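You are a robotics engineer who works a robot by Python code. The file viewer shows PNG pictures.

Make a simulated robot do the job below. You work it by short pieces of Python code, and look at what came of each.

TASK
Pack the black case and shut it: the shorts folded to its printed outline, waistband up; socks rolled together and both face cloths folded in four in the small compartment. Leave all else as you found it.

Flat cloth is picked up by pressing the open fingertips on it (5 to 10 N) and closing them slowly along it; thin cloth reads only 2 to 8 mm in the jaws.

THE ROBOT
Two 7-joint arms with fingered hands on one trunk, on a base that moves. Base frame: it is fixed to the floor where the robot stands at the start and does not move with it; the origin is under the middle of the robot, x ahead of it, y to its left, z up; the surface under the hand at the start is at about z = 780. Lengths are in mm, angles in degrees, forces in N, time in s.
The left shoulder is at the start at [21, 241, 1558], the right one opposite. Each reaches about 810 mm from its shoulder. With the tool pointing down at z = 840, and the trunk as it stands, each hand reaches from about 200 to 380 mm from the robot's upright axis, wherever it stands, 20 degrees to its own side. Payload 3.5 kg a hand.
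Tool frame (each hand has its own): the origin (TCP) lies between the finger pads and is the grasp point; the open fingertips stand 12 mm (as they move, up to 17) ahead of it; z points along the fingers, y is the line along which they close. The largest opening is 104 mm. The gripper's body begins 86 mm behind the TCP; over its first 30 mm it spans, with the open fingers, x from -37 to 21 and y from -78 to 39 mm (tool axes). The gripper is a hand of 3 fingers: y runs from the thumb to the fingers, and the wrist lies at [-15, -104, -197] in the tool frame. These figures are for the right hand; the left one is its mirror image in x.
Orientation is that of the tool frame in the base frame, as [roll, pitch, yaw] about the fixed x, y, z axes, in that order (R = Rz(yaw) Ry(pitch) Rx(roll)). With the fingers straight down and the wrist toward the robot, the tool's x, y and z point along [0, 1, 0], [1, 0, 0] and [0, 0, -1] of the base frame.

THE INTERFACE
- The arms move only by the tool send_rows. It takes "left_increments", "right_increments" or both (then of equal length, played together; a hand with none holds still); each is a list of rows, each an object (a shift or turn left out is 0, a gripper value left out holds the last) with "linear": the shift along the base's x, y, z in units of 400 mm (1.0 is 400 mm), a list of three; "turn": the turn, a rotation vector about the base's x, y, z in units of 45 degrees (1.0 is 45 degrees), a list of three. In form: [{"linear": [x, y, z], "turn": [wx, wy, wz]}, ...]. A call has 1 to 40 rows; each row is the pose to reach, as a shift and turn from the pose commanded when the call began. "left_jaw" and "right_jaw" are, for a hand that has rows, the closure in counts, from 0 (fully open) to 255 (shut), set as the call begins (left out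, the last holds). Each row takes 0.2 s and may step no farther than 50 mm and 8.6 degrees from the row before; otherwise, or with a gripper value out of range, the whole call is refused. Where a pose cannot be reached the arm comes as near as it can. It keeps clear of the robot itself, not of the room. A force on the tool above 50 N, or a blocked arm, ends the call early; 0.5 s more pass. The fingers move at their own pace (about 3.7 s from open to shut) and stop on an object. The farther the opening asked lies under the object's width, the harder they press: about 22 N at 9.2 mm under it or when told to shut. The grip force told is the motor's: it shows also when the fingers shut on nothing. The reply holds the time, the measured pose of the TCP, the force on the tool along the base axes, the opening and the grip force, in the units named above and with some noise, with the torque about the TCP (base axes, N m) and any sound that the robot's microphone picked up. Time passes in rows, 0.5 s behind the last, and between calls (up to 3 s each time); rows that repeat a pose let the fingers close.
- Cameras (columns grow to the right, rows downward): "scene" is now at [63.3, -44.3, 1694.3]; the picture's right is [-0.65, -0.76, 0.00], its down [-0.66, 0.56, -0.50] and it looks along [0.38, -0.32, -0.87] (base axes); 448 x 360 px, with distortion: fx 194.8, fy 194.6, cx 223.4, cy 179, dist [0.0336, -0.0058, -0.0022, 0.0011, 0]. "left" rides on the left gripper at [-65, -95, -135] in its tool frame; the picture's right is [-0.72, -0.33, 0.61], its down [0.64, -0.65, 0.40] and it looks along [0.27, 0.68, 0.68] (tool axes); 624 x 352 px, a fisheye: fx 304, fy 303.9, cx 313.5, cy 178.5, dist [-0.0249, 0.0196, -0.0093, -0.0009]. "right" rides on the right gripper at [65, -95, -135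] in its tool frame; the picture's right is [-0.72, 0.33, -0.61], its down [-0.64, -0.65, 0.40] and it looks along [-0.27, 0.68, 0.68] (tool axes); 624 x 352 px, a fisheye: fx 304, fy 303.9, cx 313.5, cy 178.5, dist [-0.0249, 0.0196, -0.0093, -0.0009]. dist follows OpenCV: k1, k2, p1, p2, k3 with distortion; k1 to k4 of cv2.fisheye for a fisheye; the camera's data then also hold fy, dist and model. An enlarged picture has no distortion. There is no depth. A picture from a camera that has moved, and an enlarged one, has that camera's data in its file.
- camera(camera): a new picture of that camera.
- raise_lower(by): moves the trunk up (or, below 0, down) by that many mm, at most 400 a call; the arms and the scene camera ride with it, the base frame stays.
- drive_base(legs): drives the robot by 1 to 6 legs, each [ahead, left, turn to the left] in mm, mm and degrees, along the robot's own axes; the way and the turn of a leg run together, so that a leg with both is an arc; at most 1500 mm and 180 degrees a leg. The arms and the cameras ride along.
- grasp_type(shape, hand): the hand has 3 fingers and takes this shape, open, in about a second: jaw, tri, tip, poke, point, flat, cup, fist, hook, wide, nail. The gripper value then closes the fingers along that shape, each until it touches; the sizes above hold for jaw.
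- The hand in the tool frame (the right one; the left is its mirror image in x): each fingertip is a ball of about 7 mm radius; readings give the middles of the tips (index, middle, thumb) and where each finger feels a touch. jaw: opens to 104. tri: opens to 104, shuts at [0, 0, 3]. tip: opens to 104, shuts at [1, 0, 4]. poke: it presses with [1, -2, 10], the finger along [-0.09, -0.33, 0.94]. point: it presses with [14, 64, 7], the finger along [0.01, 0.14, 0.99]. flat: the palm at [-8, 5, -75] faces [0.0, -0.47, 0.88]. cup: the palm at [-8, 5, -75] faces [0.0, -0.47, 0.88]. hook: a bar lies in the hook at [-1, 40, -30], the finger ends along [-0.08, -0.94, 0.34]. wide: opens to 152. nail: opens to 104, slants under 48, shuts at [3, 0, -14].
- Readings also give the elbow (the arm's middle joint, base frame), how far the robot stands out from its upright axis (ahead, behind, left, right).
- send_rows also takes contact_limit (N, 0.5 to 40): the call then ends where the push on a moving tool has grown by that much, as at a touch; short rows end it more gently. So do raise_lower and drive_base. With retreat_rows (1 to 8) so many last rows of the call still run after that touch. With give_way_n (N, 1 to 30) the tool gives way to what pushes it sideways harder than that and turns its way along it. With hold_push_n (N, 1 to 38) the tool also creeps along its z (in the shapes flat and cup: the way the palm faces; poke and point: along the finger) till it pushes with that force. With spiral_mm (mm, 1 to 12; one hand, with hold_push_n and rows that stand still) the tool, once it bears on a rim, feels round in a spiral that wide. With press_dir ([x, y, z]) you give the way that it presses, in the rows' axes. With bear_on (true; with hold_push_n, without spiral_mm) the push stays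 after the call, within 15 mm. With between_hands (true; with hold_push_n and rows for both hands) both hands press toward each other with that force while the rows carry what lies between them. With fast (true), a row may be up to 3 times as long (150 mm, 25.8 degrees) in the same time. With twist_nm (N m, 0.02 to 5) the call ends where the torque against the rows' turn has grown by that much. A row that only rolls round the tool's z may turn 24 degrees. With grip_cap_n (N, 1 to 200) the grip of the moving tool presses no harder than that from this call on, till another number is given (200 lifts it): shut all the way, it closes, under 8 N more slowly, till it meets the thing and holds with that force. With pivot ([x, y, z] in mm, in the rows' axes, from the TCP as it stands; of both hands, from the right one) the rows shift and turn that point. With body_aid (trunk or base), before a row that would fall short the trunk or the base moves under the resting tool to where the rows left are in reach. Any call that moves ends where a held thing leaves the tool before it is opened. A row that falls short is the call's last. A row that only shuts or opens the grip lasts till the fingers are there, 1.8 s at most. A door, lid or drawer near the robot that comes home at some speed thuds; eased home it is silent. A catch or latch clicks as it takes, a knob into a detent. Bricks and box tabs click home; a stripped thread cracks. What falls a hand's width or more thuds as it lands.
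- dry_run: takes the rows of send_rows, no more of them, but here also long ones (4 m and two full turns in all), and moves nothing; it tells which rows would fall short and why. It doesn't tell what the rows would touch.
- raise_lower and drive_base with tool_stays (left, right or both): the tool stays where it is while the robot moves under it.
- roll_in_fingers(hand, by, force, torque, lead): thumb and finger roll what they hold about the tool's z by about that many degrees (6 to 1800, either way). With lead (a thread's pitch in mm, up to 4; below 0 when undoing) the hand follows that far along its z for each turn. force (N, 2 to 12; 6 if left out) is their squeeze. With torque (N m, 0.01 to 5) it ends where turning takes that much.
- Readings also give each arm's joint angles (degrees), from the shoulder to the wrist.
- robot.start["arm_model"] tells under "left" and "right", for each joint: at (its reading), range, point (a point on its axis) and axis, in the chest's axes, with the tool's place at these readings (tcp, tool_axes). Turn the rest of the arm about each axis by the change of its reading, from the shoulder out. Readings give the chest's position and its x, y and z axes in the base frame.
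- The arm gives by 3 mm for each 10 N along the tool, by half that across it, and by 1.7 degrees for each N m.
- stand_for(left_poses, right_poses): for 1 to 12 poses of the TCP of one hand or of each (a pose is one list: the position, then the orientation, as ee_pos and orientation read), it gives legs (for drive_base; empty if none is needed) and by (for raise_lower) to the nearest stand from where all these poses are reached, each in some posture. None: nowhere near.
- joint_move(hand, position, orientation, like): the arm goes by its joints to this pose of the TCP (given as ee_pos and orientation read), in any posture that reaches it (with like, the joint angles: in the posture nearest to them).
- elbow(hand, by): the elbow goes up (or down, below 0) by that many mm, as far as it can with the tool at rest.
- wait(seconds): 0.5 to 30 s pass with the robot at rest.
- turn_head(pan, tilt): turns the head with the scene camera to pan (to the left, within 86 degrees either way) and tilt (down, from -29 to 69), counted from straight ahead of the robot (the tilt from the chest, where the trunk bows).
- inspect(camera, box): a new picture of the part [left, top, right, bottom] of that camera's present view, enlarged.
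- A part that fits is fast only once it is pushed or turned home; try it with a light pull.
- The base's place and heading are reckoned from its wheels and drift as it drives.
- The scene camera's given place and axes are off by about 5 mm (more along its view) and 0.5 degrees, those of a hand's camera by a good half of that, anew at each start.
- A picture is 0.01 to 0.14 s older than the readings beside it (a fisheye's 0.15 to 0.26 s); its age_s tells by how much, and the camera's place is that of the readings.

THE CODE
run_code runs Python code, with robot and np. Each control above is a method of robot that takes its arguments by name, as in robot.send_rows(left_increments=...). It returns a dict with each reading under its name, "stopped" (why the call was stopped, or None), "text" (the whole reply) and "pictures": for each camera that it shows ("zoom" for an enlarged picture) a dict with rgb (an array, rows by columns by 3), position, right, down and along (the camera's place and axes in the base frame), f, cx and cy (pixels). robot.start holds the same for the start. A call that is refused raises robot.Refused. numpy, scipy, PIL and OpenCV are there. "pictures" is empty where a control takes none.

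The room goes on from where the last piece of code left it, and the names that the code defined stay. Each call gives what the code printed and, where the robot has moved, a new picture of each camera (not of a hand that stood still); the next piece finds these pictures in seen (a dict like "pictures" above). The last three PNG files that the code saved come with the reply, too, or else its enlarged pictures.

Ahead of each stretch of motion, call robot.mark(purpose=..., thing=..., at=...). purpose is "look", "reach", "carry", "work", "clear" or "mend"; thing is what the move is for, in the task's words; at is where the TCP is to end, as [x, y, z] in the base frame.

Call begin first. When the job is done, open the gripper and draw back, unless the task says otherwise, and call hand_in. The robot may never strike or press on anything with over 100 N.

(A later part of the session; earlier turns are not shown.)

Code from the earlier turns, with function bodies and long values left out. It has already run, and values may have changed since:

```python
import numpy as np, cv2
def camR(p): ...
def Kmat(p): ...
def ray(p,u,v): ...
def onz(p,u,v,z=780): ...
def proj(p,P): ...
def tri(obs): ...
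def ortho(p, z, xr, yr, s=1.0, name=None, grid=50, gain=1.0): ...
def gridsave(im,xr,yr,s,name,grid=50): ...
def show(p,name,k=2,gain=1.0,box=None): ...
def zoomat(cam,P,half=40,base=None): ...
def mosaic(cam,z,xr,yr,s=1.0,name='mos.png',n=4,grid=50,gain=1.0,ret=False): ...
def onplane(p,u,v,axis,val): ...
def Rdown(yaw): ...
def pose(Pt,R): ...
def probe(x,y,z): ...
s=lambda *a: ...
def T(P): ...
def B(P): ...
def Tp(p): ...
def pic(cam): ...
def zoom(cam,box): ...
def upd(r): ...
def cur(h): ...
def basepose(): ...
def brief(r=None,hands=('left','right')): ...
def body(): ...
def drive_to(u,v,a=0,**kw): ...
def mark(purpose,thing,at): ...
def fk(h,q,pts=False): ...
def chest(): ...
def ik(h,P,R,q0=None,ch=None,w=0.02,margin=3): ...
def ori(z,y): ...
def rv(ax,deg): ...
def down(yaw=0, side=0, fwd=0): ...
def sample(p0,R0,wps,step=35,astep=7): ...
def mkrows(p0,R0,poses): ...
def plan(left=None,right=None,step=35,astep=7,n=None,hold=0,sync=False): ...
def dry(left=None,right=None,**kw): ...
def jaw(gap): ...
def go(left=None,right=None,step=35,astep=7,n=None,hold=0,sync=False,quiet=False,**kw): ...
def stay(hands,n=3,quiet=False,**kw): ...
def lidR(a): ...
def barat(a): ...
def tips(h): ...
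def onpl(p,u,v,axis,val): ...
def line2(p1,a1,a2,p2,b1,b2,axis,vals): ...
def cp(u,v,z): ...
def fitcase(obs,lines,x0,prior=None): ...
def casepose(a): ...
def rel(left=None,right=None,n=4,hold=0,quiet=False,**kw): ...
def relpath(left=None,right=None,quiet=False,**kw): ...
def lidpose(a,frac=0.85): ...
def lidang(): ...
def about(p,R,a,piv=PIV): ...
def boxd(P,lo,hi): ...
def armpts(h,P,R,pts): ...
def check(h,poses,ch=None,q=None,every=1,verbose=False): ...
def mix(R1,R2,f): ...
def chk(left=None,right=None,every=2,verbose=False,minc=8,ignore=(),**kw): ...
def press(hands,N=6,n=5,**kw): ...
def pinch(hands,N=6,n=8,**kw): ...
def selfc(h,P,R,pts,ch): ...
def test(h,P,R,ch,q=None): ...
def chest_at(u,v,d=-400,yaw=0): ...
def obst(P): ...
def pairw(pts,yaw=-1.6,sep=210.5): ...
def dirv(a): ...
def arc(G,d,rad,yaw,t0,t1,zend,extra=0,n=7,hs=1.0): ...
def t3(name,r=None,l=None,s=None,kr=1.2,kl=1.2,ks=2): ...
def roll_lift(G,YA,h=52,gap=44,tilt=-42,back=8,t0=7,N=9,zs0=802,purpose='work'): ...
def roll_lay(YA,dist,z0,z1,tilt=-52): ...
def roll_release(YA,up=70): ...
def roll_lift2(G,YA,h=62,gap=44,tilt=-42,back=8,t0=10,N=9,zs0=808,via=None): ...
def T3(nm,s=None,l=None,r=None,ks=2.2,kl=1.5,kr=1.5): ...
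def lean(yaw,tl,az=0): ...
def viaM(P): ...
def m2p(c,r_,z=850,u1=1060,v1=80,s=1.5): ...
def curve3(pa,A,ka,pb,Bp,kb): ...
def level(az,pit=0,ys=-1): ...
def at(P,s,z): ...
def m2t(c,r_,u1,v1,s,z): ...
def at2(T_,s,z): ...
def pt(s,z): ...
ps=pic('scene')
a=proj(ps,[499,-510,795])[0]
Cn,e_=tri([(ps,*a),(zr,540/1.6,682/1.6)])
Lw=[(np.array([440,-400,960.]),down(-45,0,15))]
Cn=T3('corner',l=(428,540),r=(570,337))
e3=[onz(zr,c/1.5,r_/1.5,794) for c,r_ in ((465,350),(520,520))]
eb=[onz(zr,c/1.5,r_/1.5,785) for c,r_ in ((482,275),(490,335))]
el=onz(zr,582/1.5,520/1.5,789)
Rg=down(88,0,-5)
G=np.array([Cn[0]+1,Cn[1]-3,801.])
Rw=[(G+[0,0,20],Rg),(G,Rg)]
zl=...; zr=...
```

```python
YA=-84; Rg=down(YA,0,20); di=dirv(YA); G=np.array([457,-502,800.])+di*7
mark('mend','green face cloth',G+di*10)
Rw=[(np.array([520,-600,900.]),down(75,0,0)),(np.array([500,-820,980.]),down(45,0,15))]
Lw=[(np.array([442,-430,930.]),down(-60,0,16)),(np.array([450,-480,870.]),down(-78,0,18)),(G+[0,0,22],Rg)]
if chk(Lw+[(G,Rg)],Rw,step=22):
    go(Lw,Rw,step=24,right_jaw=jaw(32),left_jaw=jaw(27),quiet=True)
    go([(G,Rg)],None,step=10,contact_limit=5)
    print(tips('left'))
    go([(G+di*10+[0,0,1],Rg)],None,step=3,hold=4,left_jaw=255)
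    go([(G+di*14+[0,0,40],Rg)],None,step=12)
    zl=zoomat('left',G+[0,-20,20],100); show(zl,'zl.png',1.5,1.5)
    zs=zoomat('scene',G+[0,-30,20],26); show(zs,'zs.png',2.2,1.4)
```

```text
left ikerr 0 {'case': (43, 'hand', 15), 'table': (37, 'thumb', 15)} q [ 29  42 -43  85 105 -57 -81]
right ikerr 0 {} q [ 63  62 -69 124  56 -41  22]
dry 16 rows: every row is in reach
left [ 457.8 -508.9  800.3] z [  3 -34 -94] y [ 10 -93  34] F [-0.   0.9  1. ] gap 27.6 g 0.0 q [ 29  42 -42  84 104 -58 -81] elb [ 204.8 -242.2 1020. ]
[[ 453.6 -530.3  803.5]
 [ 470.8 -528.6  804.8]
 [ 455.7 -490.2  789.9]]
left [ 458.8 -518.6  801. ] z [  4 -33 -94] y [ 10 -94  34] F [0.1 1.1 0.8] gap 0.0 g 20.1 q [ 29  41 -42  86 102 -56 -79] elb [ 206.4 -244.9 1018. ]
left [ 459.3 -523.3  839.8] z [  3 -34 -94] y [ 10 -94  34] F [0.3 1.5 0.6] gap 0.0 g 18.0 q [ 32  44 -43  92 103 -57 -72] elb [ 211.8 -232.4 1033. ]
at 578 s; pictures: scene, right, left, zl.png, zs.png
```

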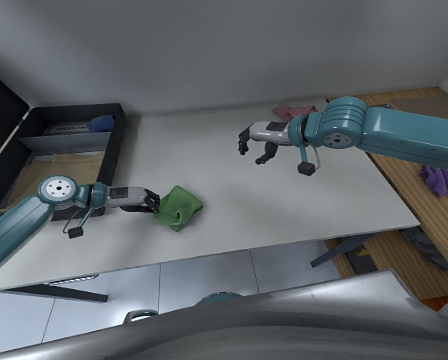

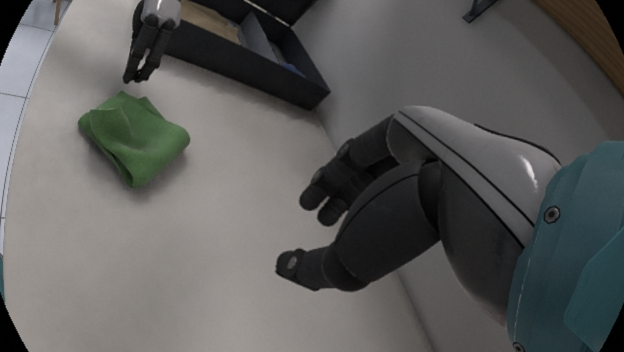

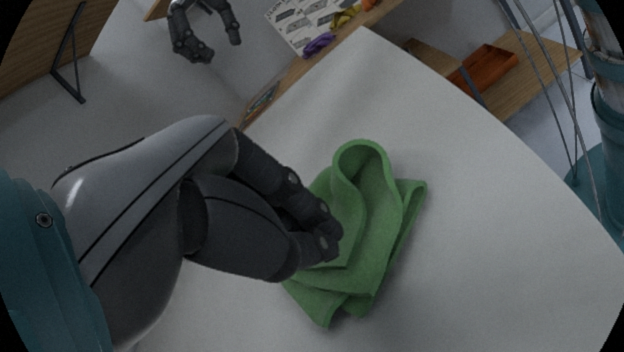

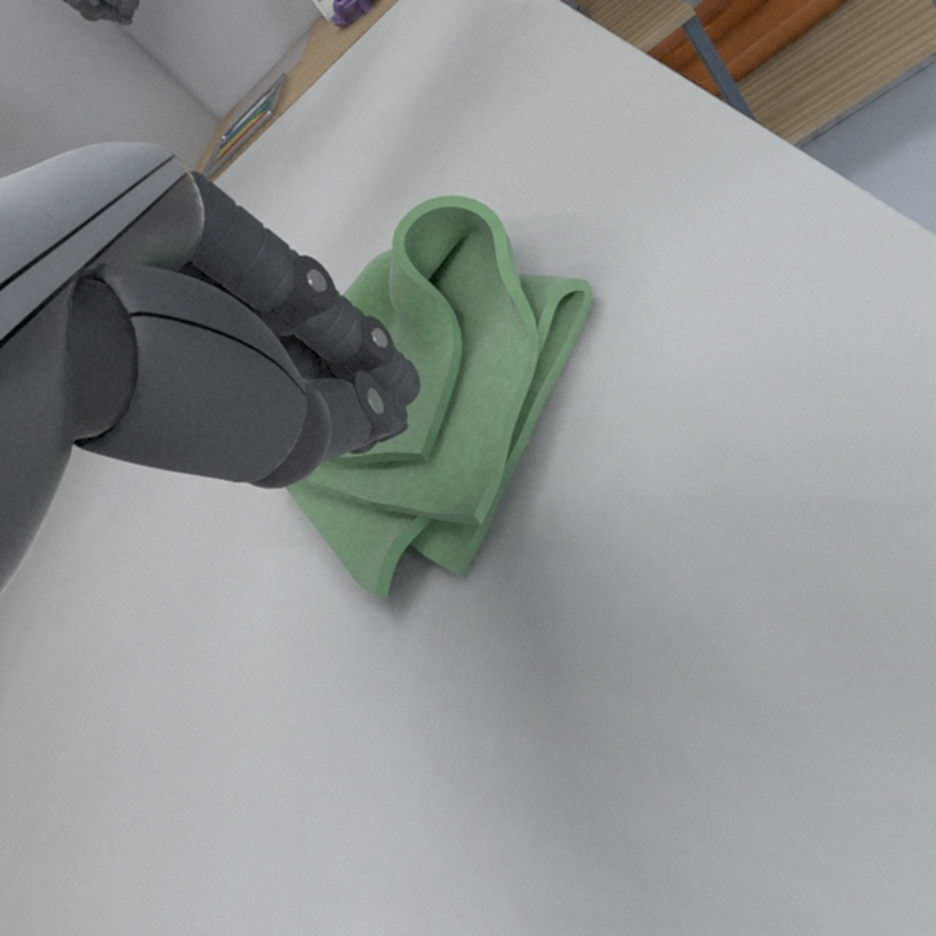

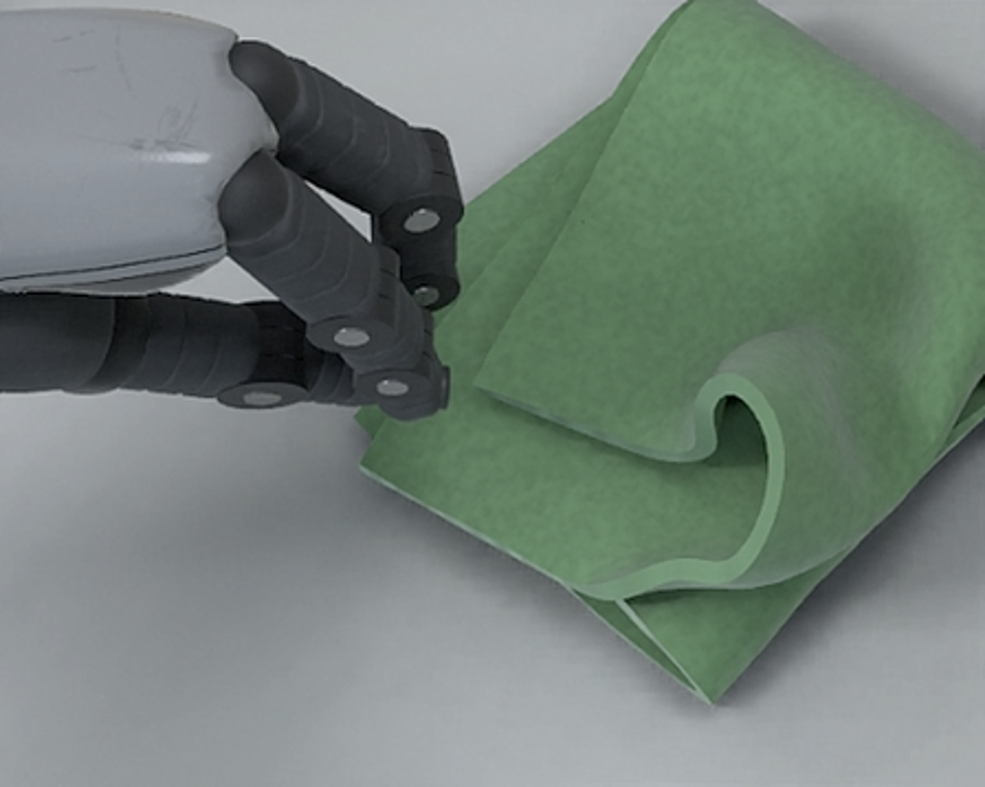

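```python
zr=zoomat('right',[465,-530,800],40); show(zr,'zr.png',1.5,1.5)
C3_=T3('3rd corner',l=(481,522),s=(363,465))
T3('bottom corner',l=(462,571),s=(356,416))
T3('top corner',l=(426,457),s=(476,386))
E=curve3(zl,[(505,465),(525,405),(536,350)],1.5,zs,[(363,465),(450,515),(560,578),(610,595)],2.2)
E=curve3(zl,[(445,400),(458,345),(430,300),(400,260)],1.5,zs,[(476,386),(560,420),(680,455),(705,440),(705,390)],2.2)
```

```text
3rd corner [ 461.3 -505.6  791.6] [0.1, 0.1]
bottom corner [ 477.4 -501.   782.3] [0.7, 0.7]
top corner [ 471.5 -531.1  799.9] [0.0, 0.0]
  (505, 465) -> [440. 510.] [ 449.6 -521.2  789.2] 0.0
  (525, 405) -> [518. 554.] [ 436.3 -537.5  790. ] 0.0
  (536, 350) -> [592. 589.] [ 424.7 -553.3  792.9] 0.0
  (445, 400) -> [566. 422.] [ 460.  -549.8  799.6] 0.1
  (458, 345) -> [668. 452.] [ 449.3 -570.9  800. ] 0.0
  (430, 300) -> [609. 434.] [ 441.6 -564.6  827.4] 0.0
  (400, 260) -> [547. 415.] [ 436.2 -557.9  850.3] 0.0
at 578 s; pictures: zr.png
```

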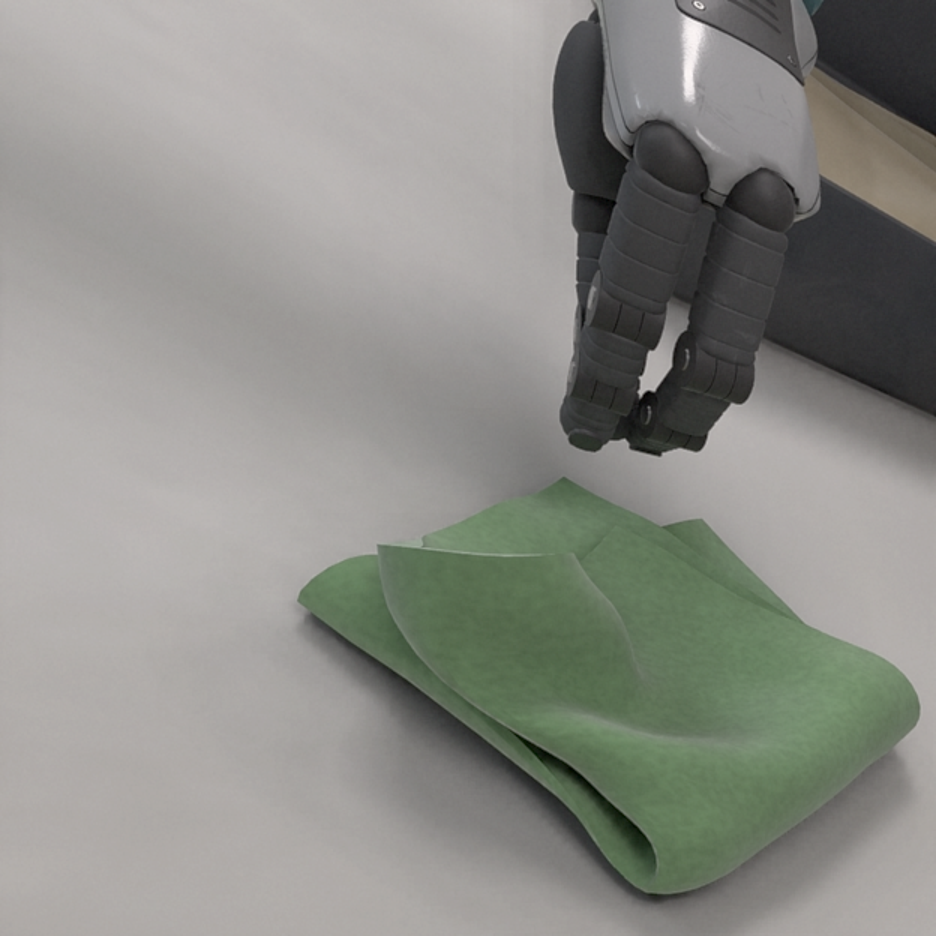

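```python
E=curve3(zs,[(707,410),(730,380),(765,415),(776,470),(765,530),(735,568)],2.2,zl,[(430,300),(402,265),(402,230),(425,206),(460,200),(490,215),(503,250),(515,290),(535,340)],1.5)
print(tri([(zr,575/1.5,553/1.5),(zs,730/2.2,380/2.2)]),tri([(zr,378/1.5,545/1.5),(zs,745/2.2,560/2.2)]))
```

```text
(707, 410) -> [425. 294.] [ 447.5 -582.7  819.5] 0.1
  (730, 380) -> [404. 267.] [ 447.8 -589.5  830.6] 0.0
  (765, 415) -> [413. 219.] [ 434.  -597.6  840.2] 0.0
  (776, 470) -> [439. 204.] [ 423.1 -598.7  837.7] 0.0
  (765, 530) -> [472. 206.] [ 414.2 -594.9  830.5] 0.1
  (735, 568) -> [500. 243.] [ 414.2 -586.3  815.4] 0.0
(array([ 446.8, -590.1,  838.3]), [2.7, 2.7]) (array([ 411. , -590. ,  826.3]), [0.3, 0.3])
at 578 s; pictures: none, as the robot has not moved
```

```python
Rg=down(-80,0,32); G=np.array([432,-604,830.]); zz=Rg.apply([0,0,1])
mark('mend','green face cloth',G)
Lw=[(np.array([440,-555,865.]),down(-82,0,26)),(G-zz*32,Rg),(G,Rg)]
if chk(Lw,None,step=12):
    go(Lw,None,step=12,left_jaw=jaw(23),hold=1)
    zl=zoomat('left',G,70); show(zl,'zl.png',1.5,1.5)
    zs=zoomat('scene',G,22); show(zs,'zs.png',2.2,1.4)
```

```text
left ikerr 0 {'table': (53, 'thumb', 9)} q [ 22  37 -42  96 104 -45 -77]
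dry 10 rows: every row is in reach
left [ 431.8 -604.4  830.3] z [ 10 -52 -85] y [ 15 -83  53] F [0.  1.3 1.1] gap 23.9 g 0.0 q [ 22  37 -42  96 104 -45 -76] elb [ 180.7 -262.9  993. ]
at 581 s; pictures: scene, left, zl.png, zs.png
```

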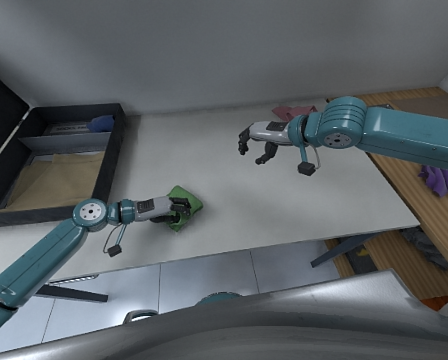

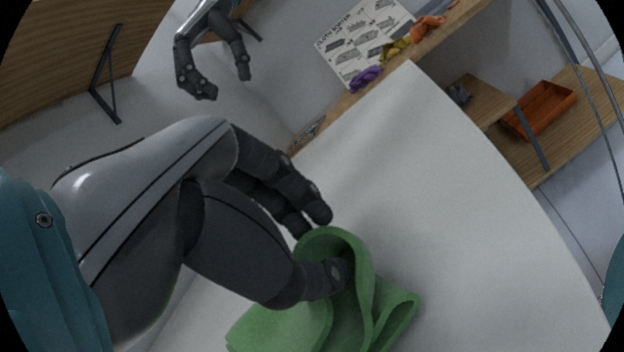

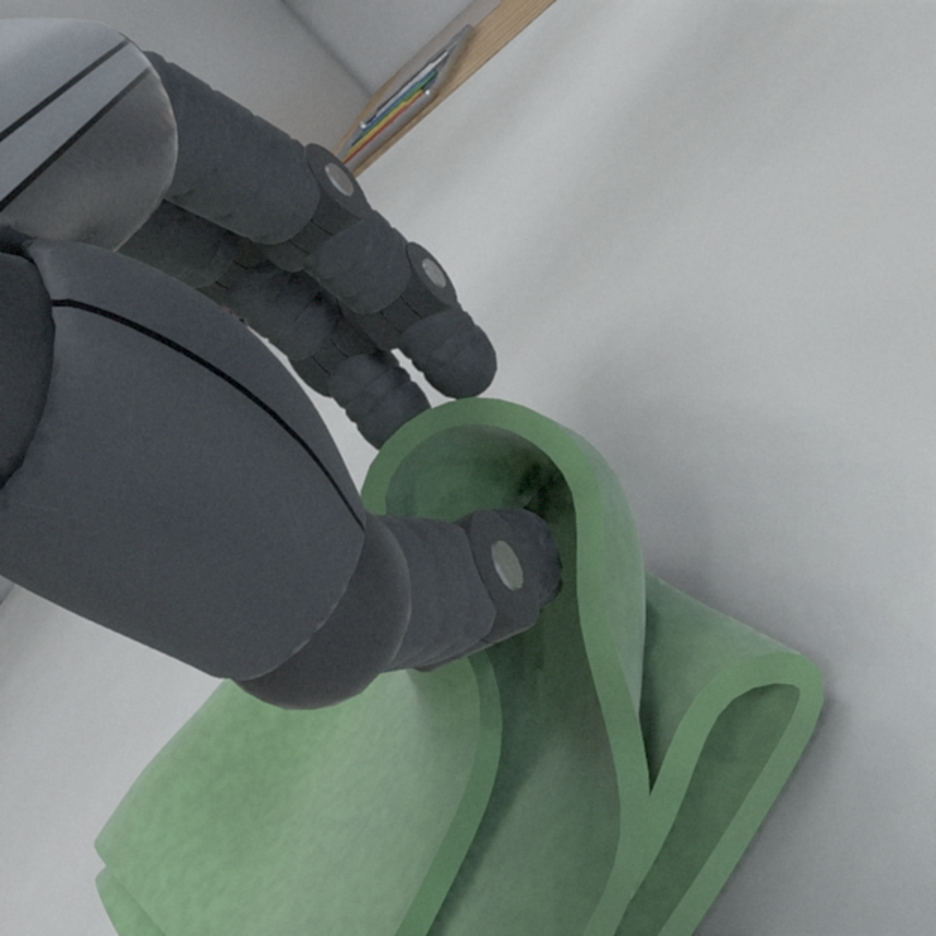

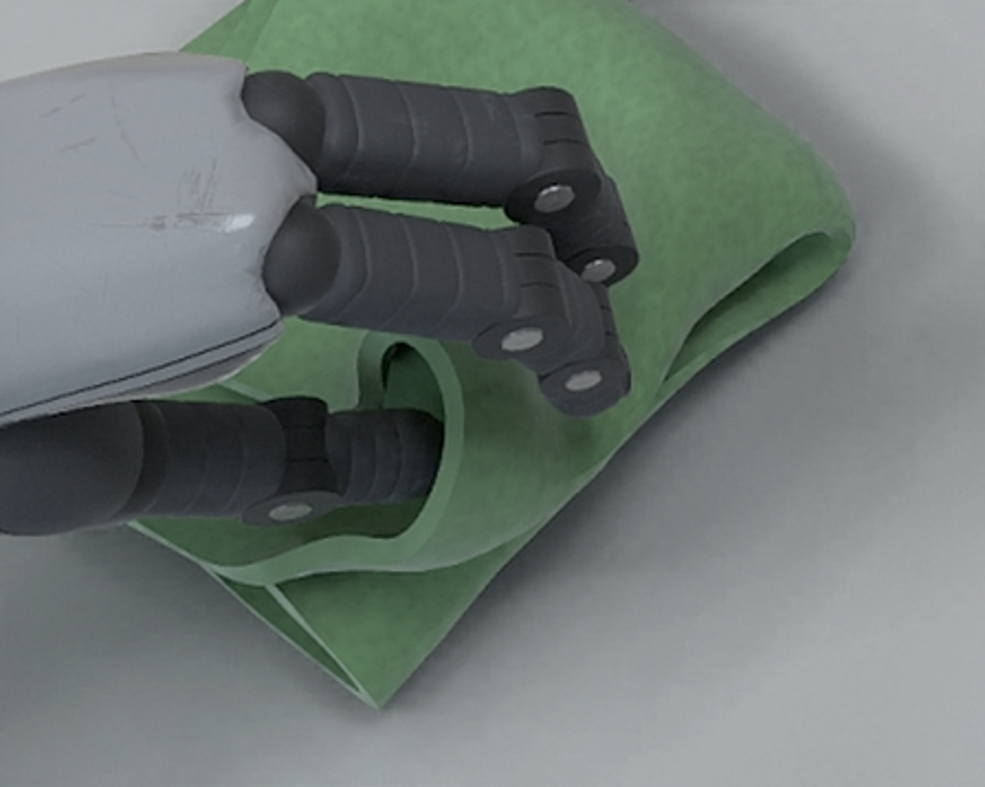

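```python
go([(G+zz*4,Rg)],None,step=3,hold=4,left_jaw=255,quiet=True)
PL=np.array([560,-680,1130.]); RL=down(-20,0,25)
mark('mend','green face cloth',PL)
Lw=[(np.array([465,-635,900.]),down(-68,0,28)),(np.array([520,-670,1020.]),down(-42,0,26)),(PL,RL)]
Rw=[(np.array([490,-900,980.]),down(45,0,15))]
if chk(Lw,Rw,step=26):
    go(Lw,Rw,step=24,hold=2)
    zs=zoomat('scene',PL+[0,0,-140],70); show(zs,'zs.png',2.2,1.4)
    zr=pic('right'); show(zr,'zr.png',1.6,1.4)
    zl=pic('left'); show(zl,'zl.png',1.6,1.4)
```

```text
left ikerr 0 {} q [ 52  -2 -36 116   5 -96  25]
right ikerr 0 {} q [ 64  76 -72 122  76 -31   1]
dry 14 rows: every row is in reach
left [ 559.1 -680.1 1130.4] z [ 40 -15 -90] y [ 85 -31  43] F [-0.6  1.8  0.6] gap 0.0 g 19.5 q [ 63  10 -48 117  15 -93  42] elb [ 354.  -396.3 1080. ]
right [ 490.9 -899.5  979.9] z [ 19  19 -96] y [68 68 27] F [ 0.3 -0.7  0.5] gap 30.4 g 0.1 q [ 64  76 -72 122  75 -30   1] elb [  180.1 -1195.5  1185.1]
at 587 s; pictures: scene, right, left, zs.png, zr.png, zl.png
```

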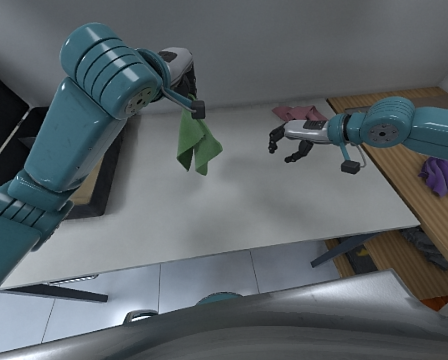

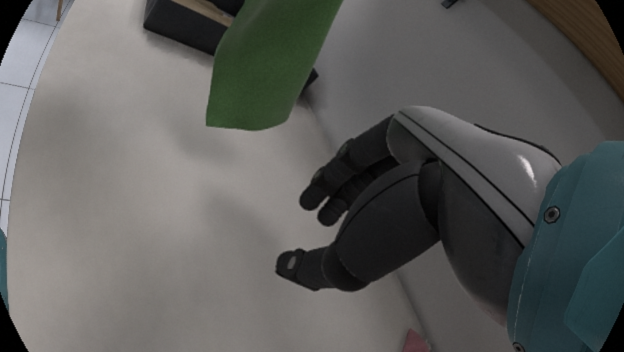

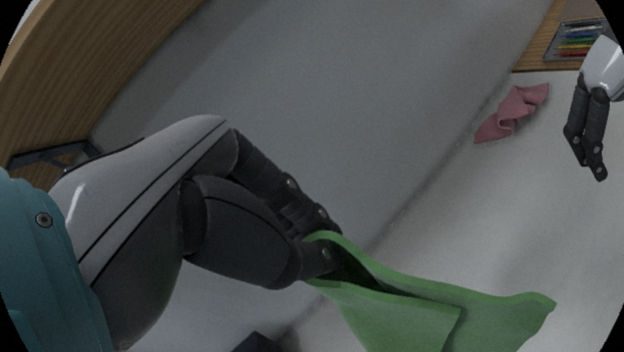

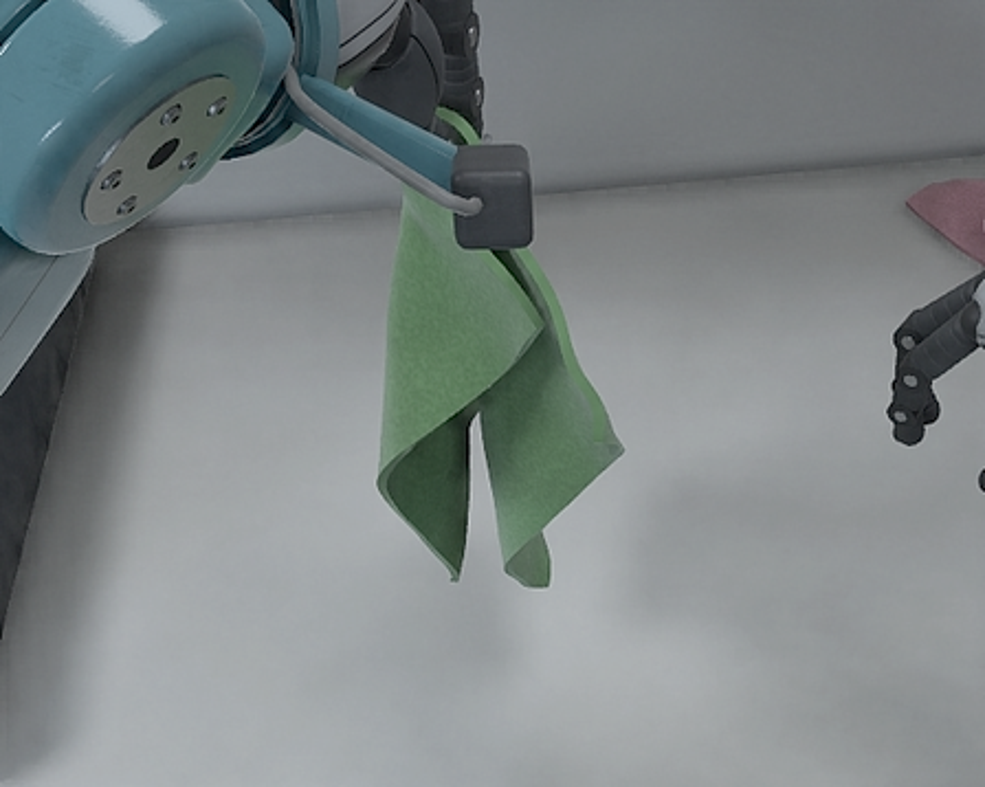

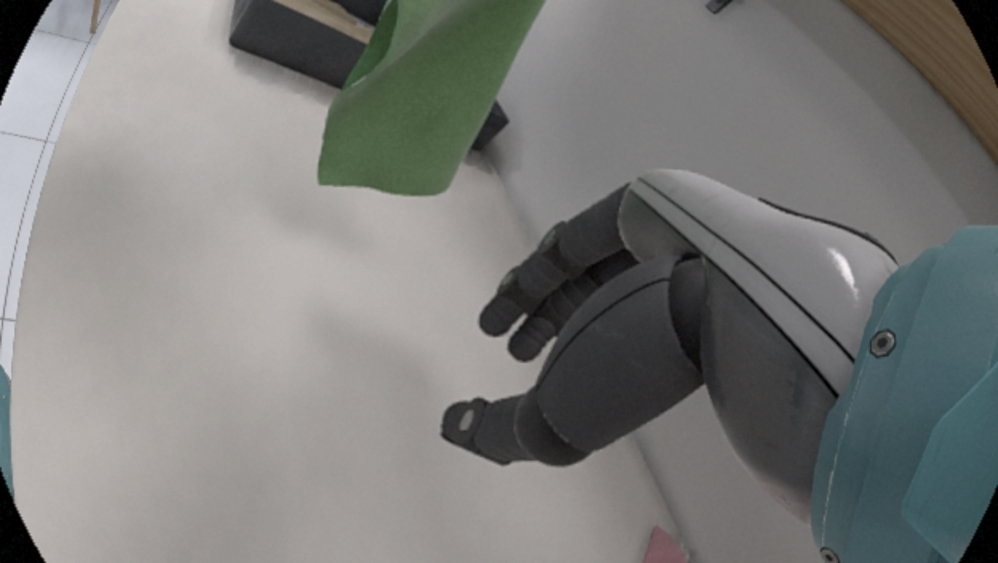

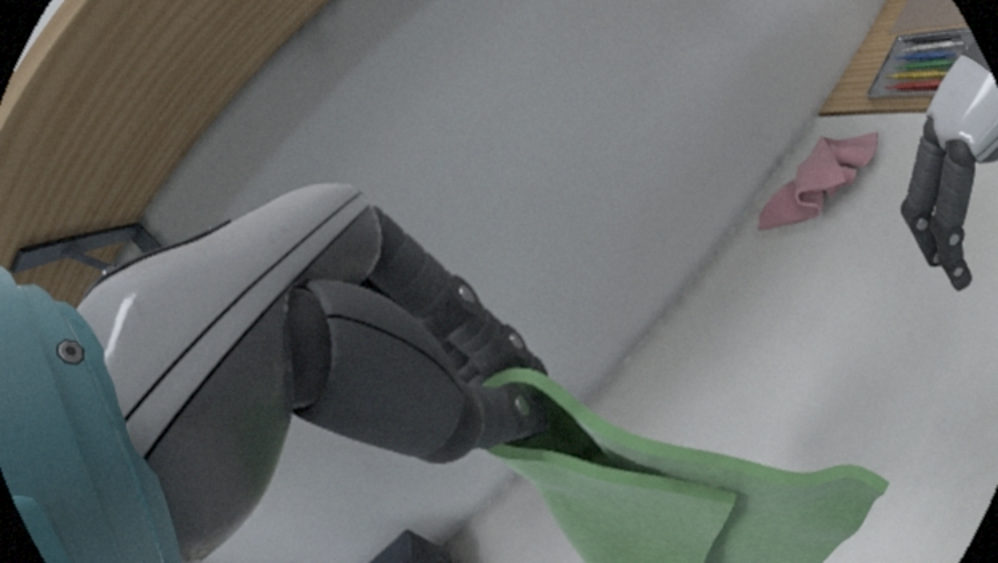

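```python
zs=zoomat('scene',PL+[-20,-20,-110],45); show(zs,'zs.png',2.2,1.4)
zl=zoom('left',[380,200,600,352]); show(zl,'zl.png',1.5,1.4)
```

```text
at 590 s; pictures: zs.png, zl.png
```

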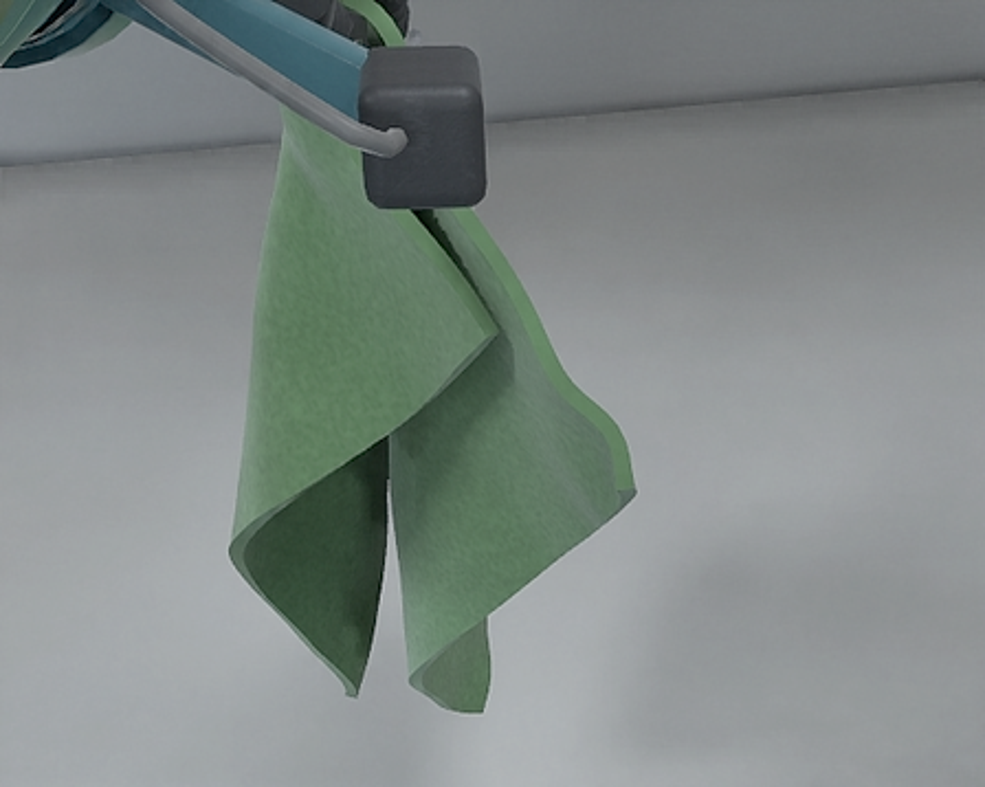

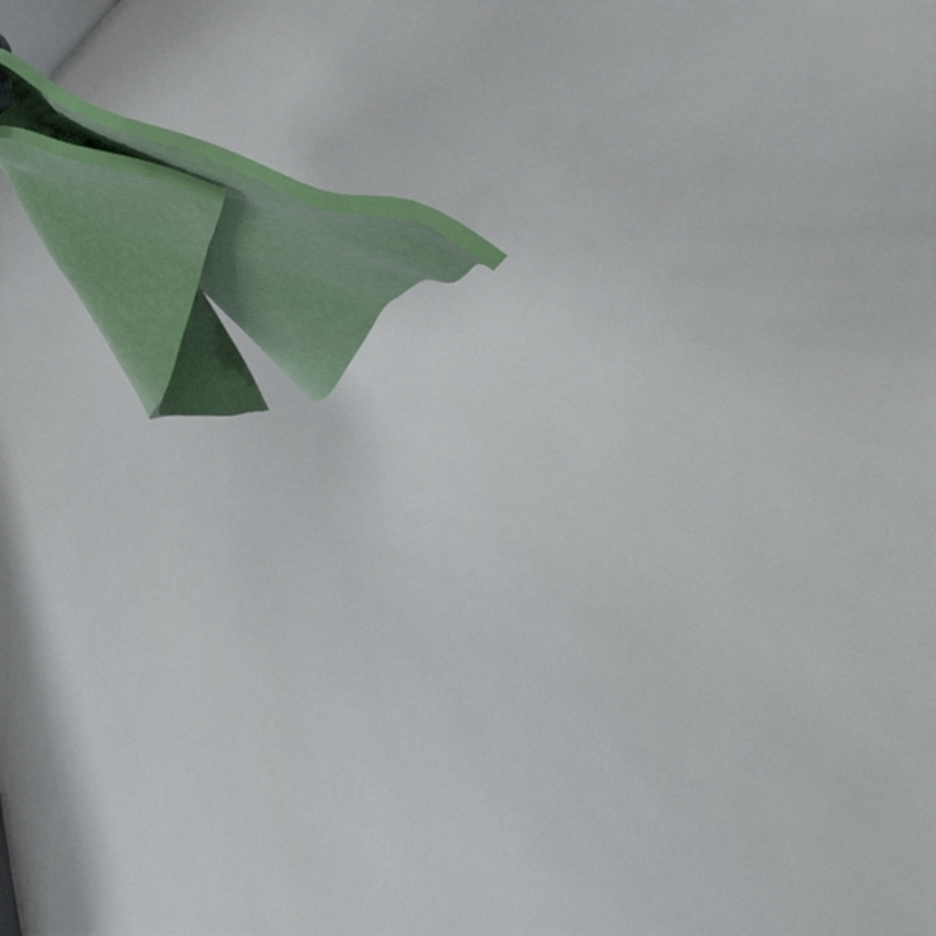

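```python
CB=T3('B',s=(628,493),l=(501,262)); CA=T3('A',s=(492,335),l=(224,190))
E1=curve3(zs,[(612,432),(565,385),(520,295)],2.2,zl,[(501,262),(460,232),(415,208),(340,203),(270,180),(190,143)],1.5)
E2=curve3(zs,[(585,535),(500,603),(412,680)],2.2,zl,[(490,266),(452,281),(420,283),(385,305),(350,362),(320,400)],1.5)
```

```text
B [ 449.7 -726.3 1066.6] [0.2, 0.2]
A [ 486.2 -700.2 1088.7] [0.7, 0.7]
  (612, 432) -> [424. 213.] [ 457.4 -724.1 1080.1] 0.0
  (565, 385) -> [338. 202.] [ 465.4 -714.3 1089.3] 0.0
  (520, 295) -> [273. 181.] [ 455.3 -704.6 1126.3] 0.0
  (585, 535) -> [420. 283.] [ 470.3 -718.2 1030.4] 0.1
  (500, 603) -> [359. 347.] [ 489.9 -694.7  983.5] 0.1
  (412, 680) -> [320. 400.] [ 513.4 -665.8  921.6] 1.7
at 590 s; pictures: none, as the robot has not moved
```

```python
p,R=cur('left'); PL=np.array([650,-720,1130.]); Rz=rv([0,0,1],22); RL=Rz*R
CBg=PL+Rz.apply(CB-p); RR=level(56,16); zz=RR.apply([0,0,1]); print(CBg)
mark('mend','green face cloth',CBg+zz*18)
Rw=[(np.array([520,-900,1040.]),mix(cur('right')[1],RR,.5)),(CBg-zz*55,RR)]
if chk([(PL,RL)],Rw+[(CBg+zz*18,RR)],step=25):
    go([(PL,RL)],Rw,step=24,hold=3,right_jaw=jaw(32))
    zs=zoomat('scene',CBg,36); show(zs,'zs.png',2.2,1.4)
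    zr=zoomat('right',CBg,90); show(zr,'zr.png',1.5,1.4)
    zl=zoomat('left',CBg,90); show(zl,'zl.png',1.5,1.4)
```

```text
[ 565.8 -803.9 1066.2]
left ikerr 0 {} q [ 72  -7 -53  83  -2 -92  54]
right ikerr 0 {} q [ 21  31 -26 126   6 -49 111]
dry 17 rows: every row is in reach
left [ 650.1 -719.4 1129.2] z [ 43   1 -90] y [90  3 43] F [0.  1.6 0.9] gap 0.0 g 19.9 q [ 77  -3 -60  83   5 -92  60] elb [ 380.8 -470.3 1148. ]
right [ 535.4 -848.2 1081.2] z [ 54  80 -28] y [ 83 -56  -1] F [ 2.9 -1.7  2.6] gap 30.4 g 0.1 q [ 18  55 -25 135   7 -45 130] elb [  154.4 -1149.   1056. ]
at 595 s; pictures: scene, right, left, zs.png, zr.png, zl.png
```

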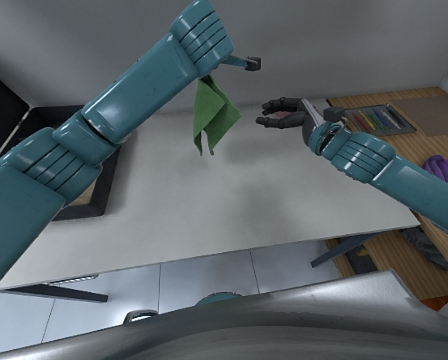

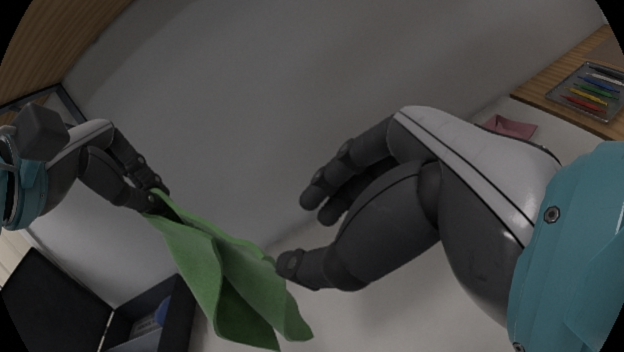

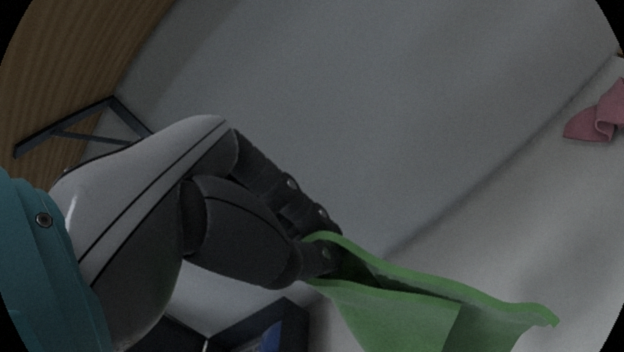

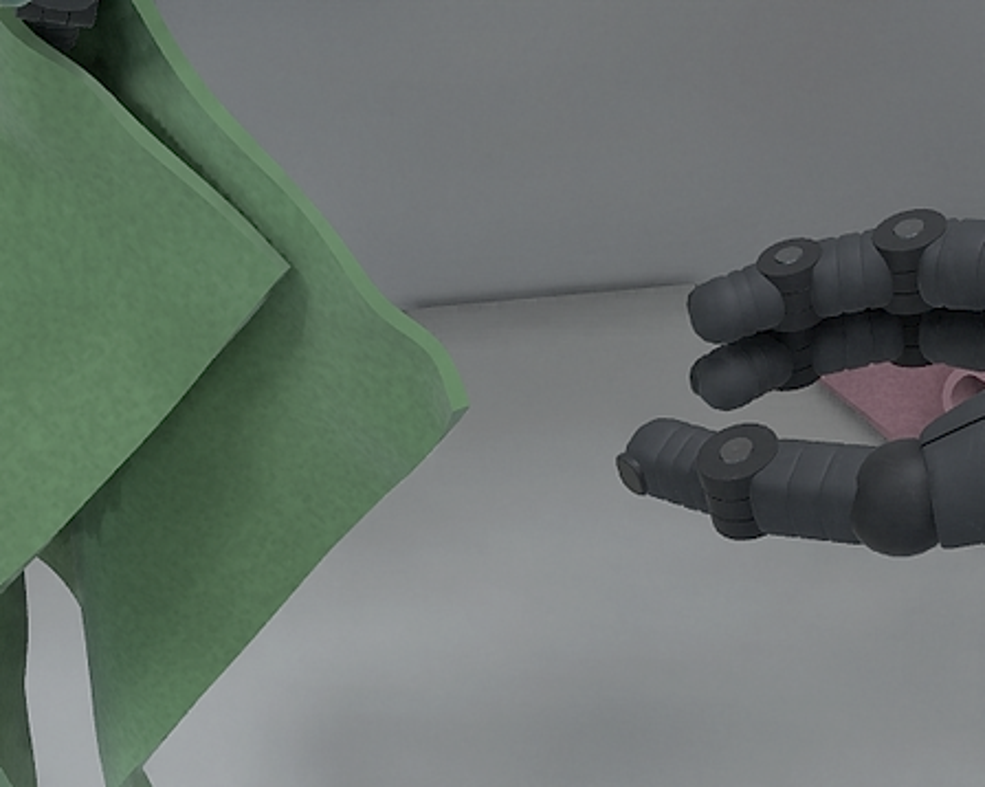

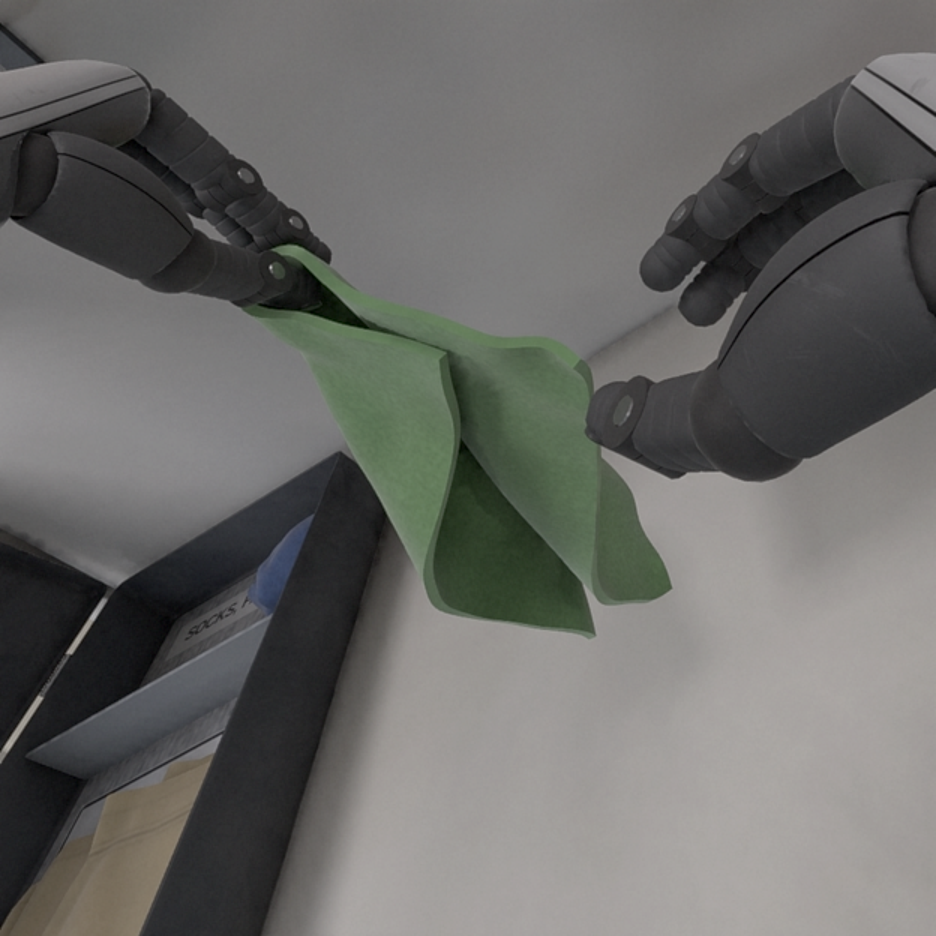

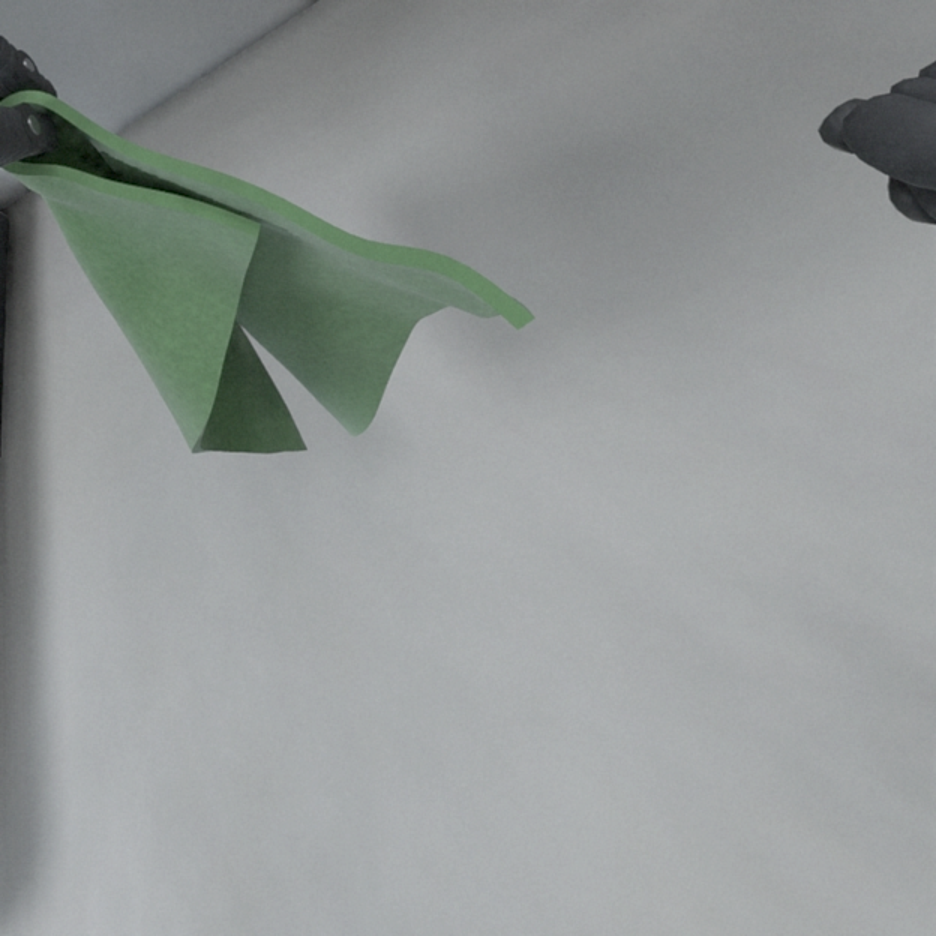

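```python
CB=T3('B',s=(460,408),l=(527,323),r=(578,365)); CA=T3('A',s=(287,267),l=(259,228),r=(443,356))
E1=curve3(zs,[(432,348),(385,305),(310,215)],2.2,zl,[(527,323),(490,292),(440,263),(370,247),(290,210),(200,180)],1.5)
E2=curve3(zs,[(420,465),(340,540),(250,640)],2.2,zr,[(578,365),(589,385),(590,420),(598,460),(596,530),(592,585)],1.5)
a=E1[1]-CB; b=E2[1]-CB; a/=np.linalg.norm(a); b/=np.linalg.norm(b); bis=(a+b)/np.linalg.norm(a+b); print(bis*100,np.cross(a,b)*100)
p,R=cur('right'); print(R.inv().apply(CB-p),R.inv().apply(bis)*100)
```

```text
B [ 572.1 -803.9 1057.3] [6.1, 9.2, 12.7]
A [ 600.9 -764.4 1078.1] [2.7, 4.7, 5.1]
  (432, 348) -> [416. 258.] [ 575.9 -791.1 1071.6] 0.1
  (385, 305) -> [342. 234.] [ 583.8 -781.3 1078.6] 0.0
  (310, 215) -> [235. 192.] [ 597.  -766.1 1094.5] 0.1
  (420, 465) -> [591. 426.] [ 593.7 -794.8 1024.4] 0.0
  (340, 540) -> [598. 470.] [ 605.1 -777.5  993.5] 0.1
  (250, 640) -> [596. 534.] [ 607.  -753.3  960.3] 0.1
[ 60.   78.6 -14.7] [-78.9  57.1 -17.2]
[-7.2  5.7 61.6] [13.1  5.8 99. ]
at 595 s; pictures: none, as the robot has not moved
```

```python
zs=zoomat('scene',CBg,36); show(zs,'zs.png',2.2,1.4)
zr=zoomat('right',CBg,60); show(zr,'zr.png',1.5,1.4)
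```

```text
at 598 s; pictures: zs.png, zr.png
```

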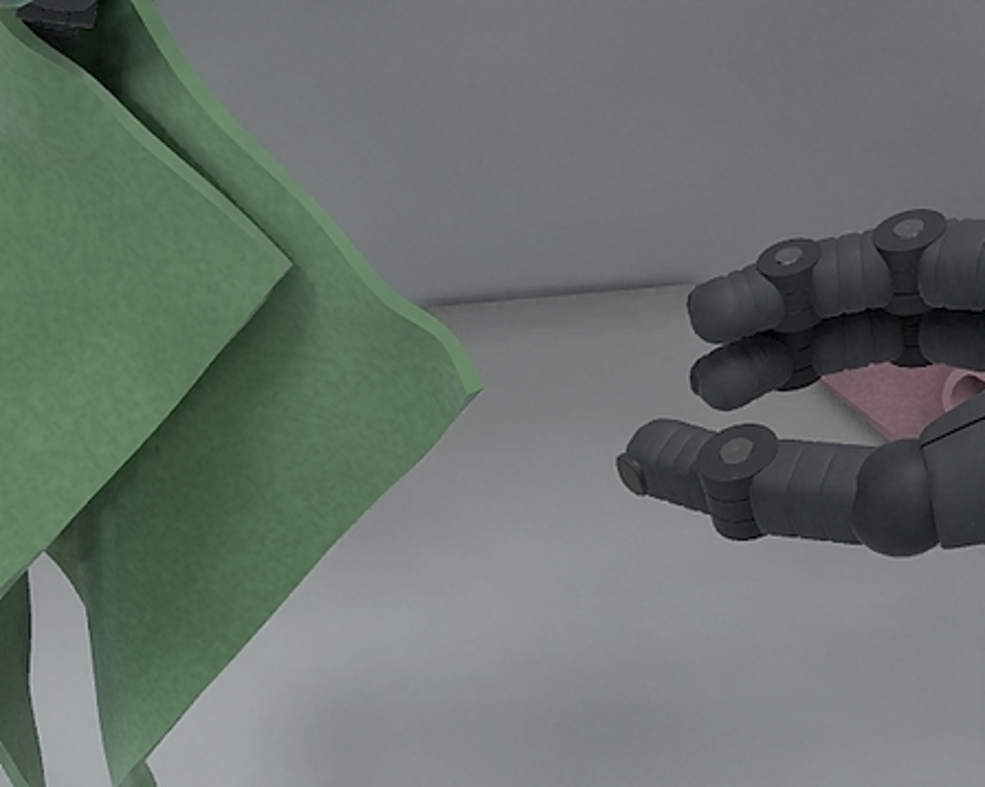

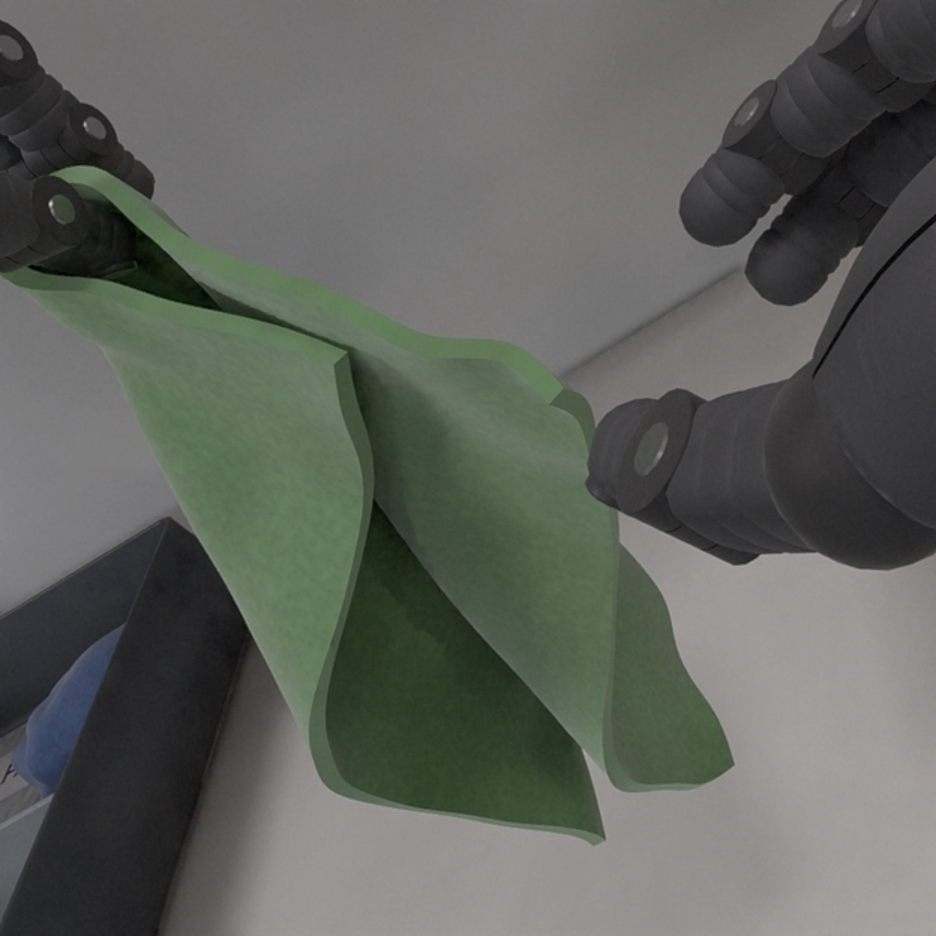

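```python
print(proj(zs,tips('right'))*2.2)
CB=T3('B',s=(475,391),r=(557,397)); CA=T3('A',s=(289,265),r=(342,356))
p,R=cur('right'); print(R.inv().apply(CB-p))
G=CB+bis*17
Rw=[(G-zz*35,RR),(G,RR)]
if chk(None,Rw,step=12):
    go(None,Rw,step=12,hold=1)
    zs=zoomat('scene',G,30); show(zs,'zs.png',2.2,1.4)
    zr=zoomat('right',G,70); show(zr,'zr.png',1.5,1.4)
```

```text
[[745.4 309.8]
 [755.2 380.9]
 [683.8 463. ]]
B [ 584.6 -804.6 1053. ] [0.9, 0.9]
A [ 609.2 -763.9 1075.8] [1.3, 1.3]
[-9.4 16.5 69. ]
right ikerr 0 {} q [ 29  38 -36 120   2 -45 123]
dry 8 rows: every row is in reach
right [ 595.1 -791.7 1050.4] z [ 54  80 -27] y [ 83 -56   0] F [ 3.1 -1.2  2.4] gap 30.4 g 0.0 q [ 29  38 -36 120   2 -45 124] elb [  208.4 -1083.6  1012. ]
at 601 s; pictures: scene, right, zs.png, zr.png
```

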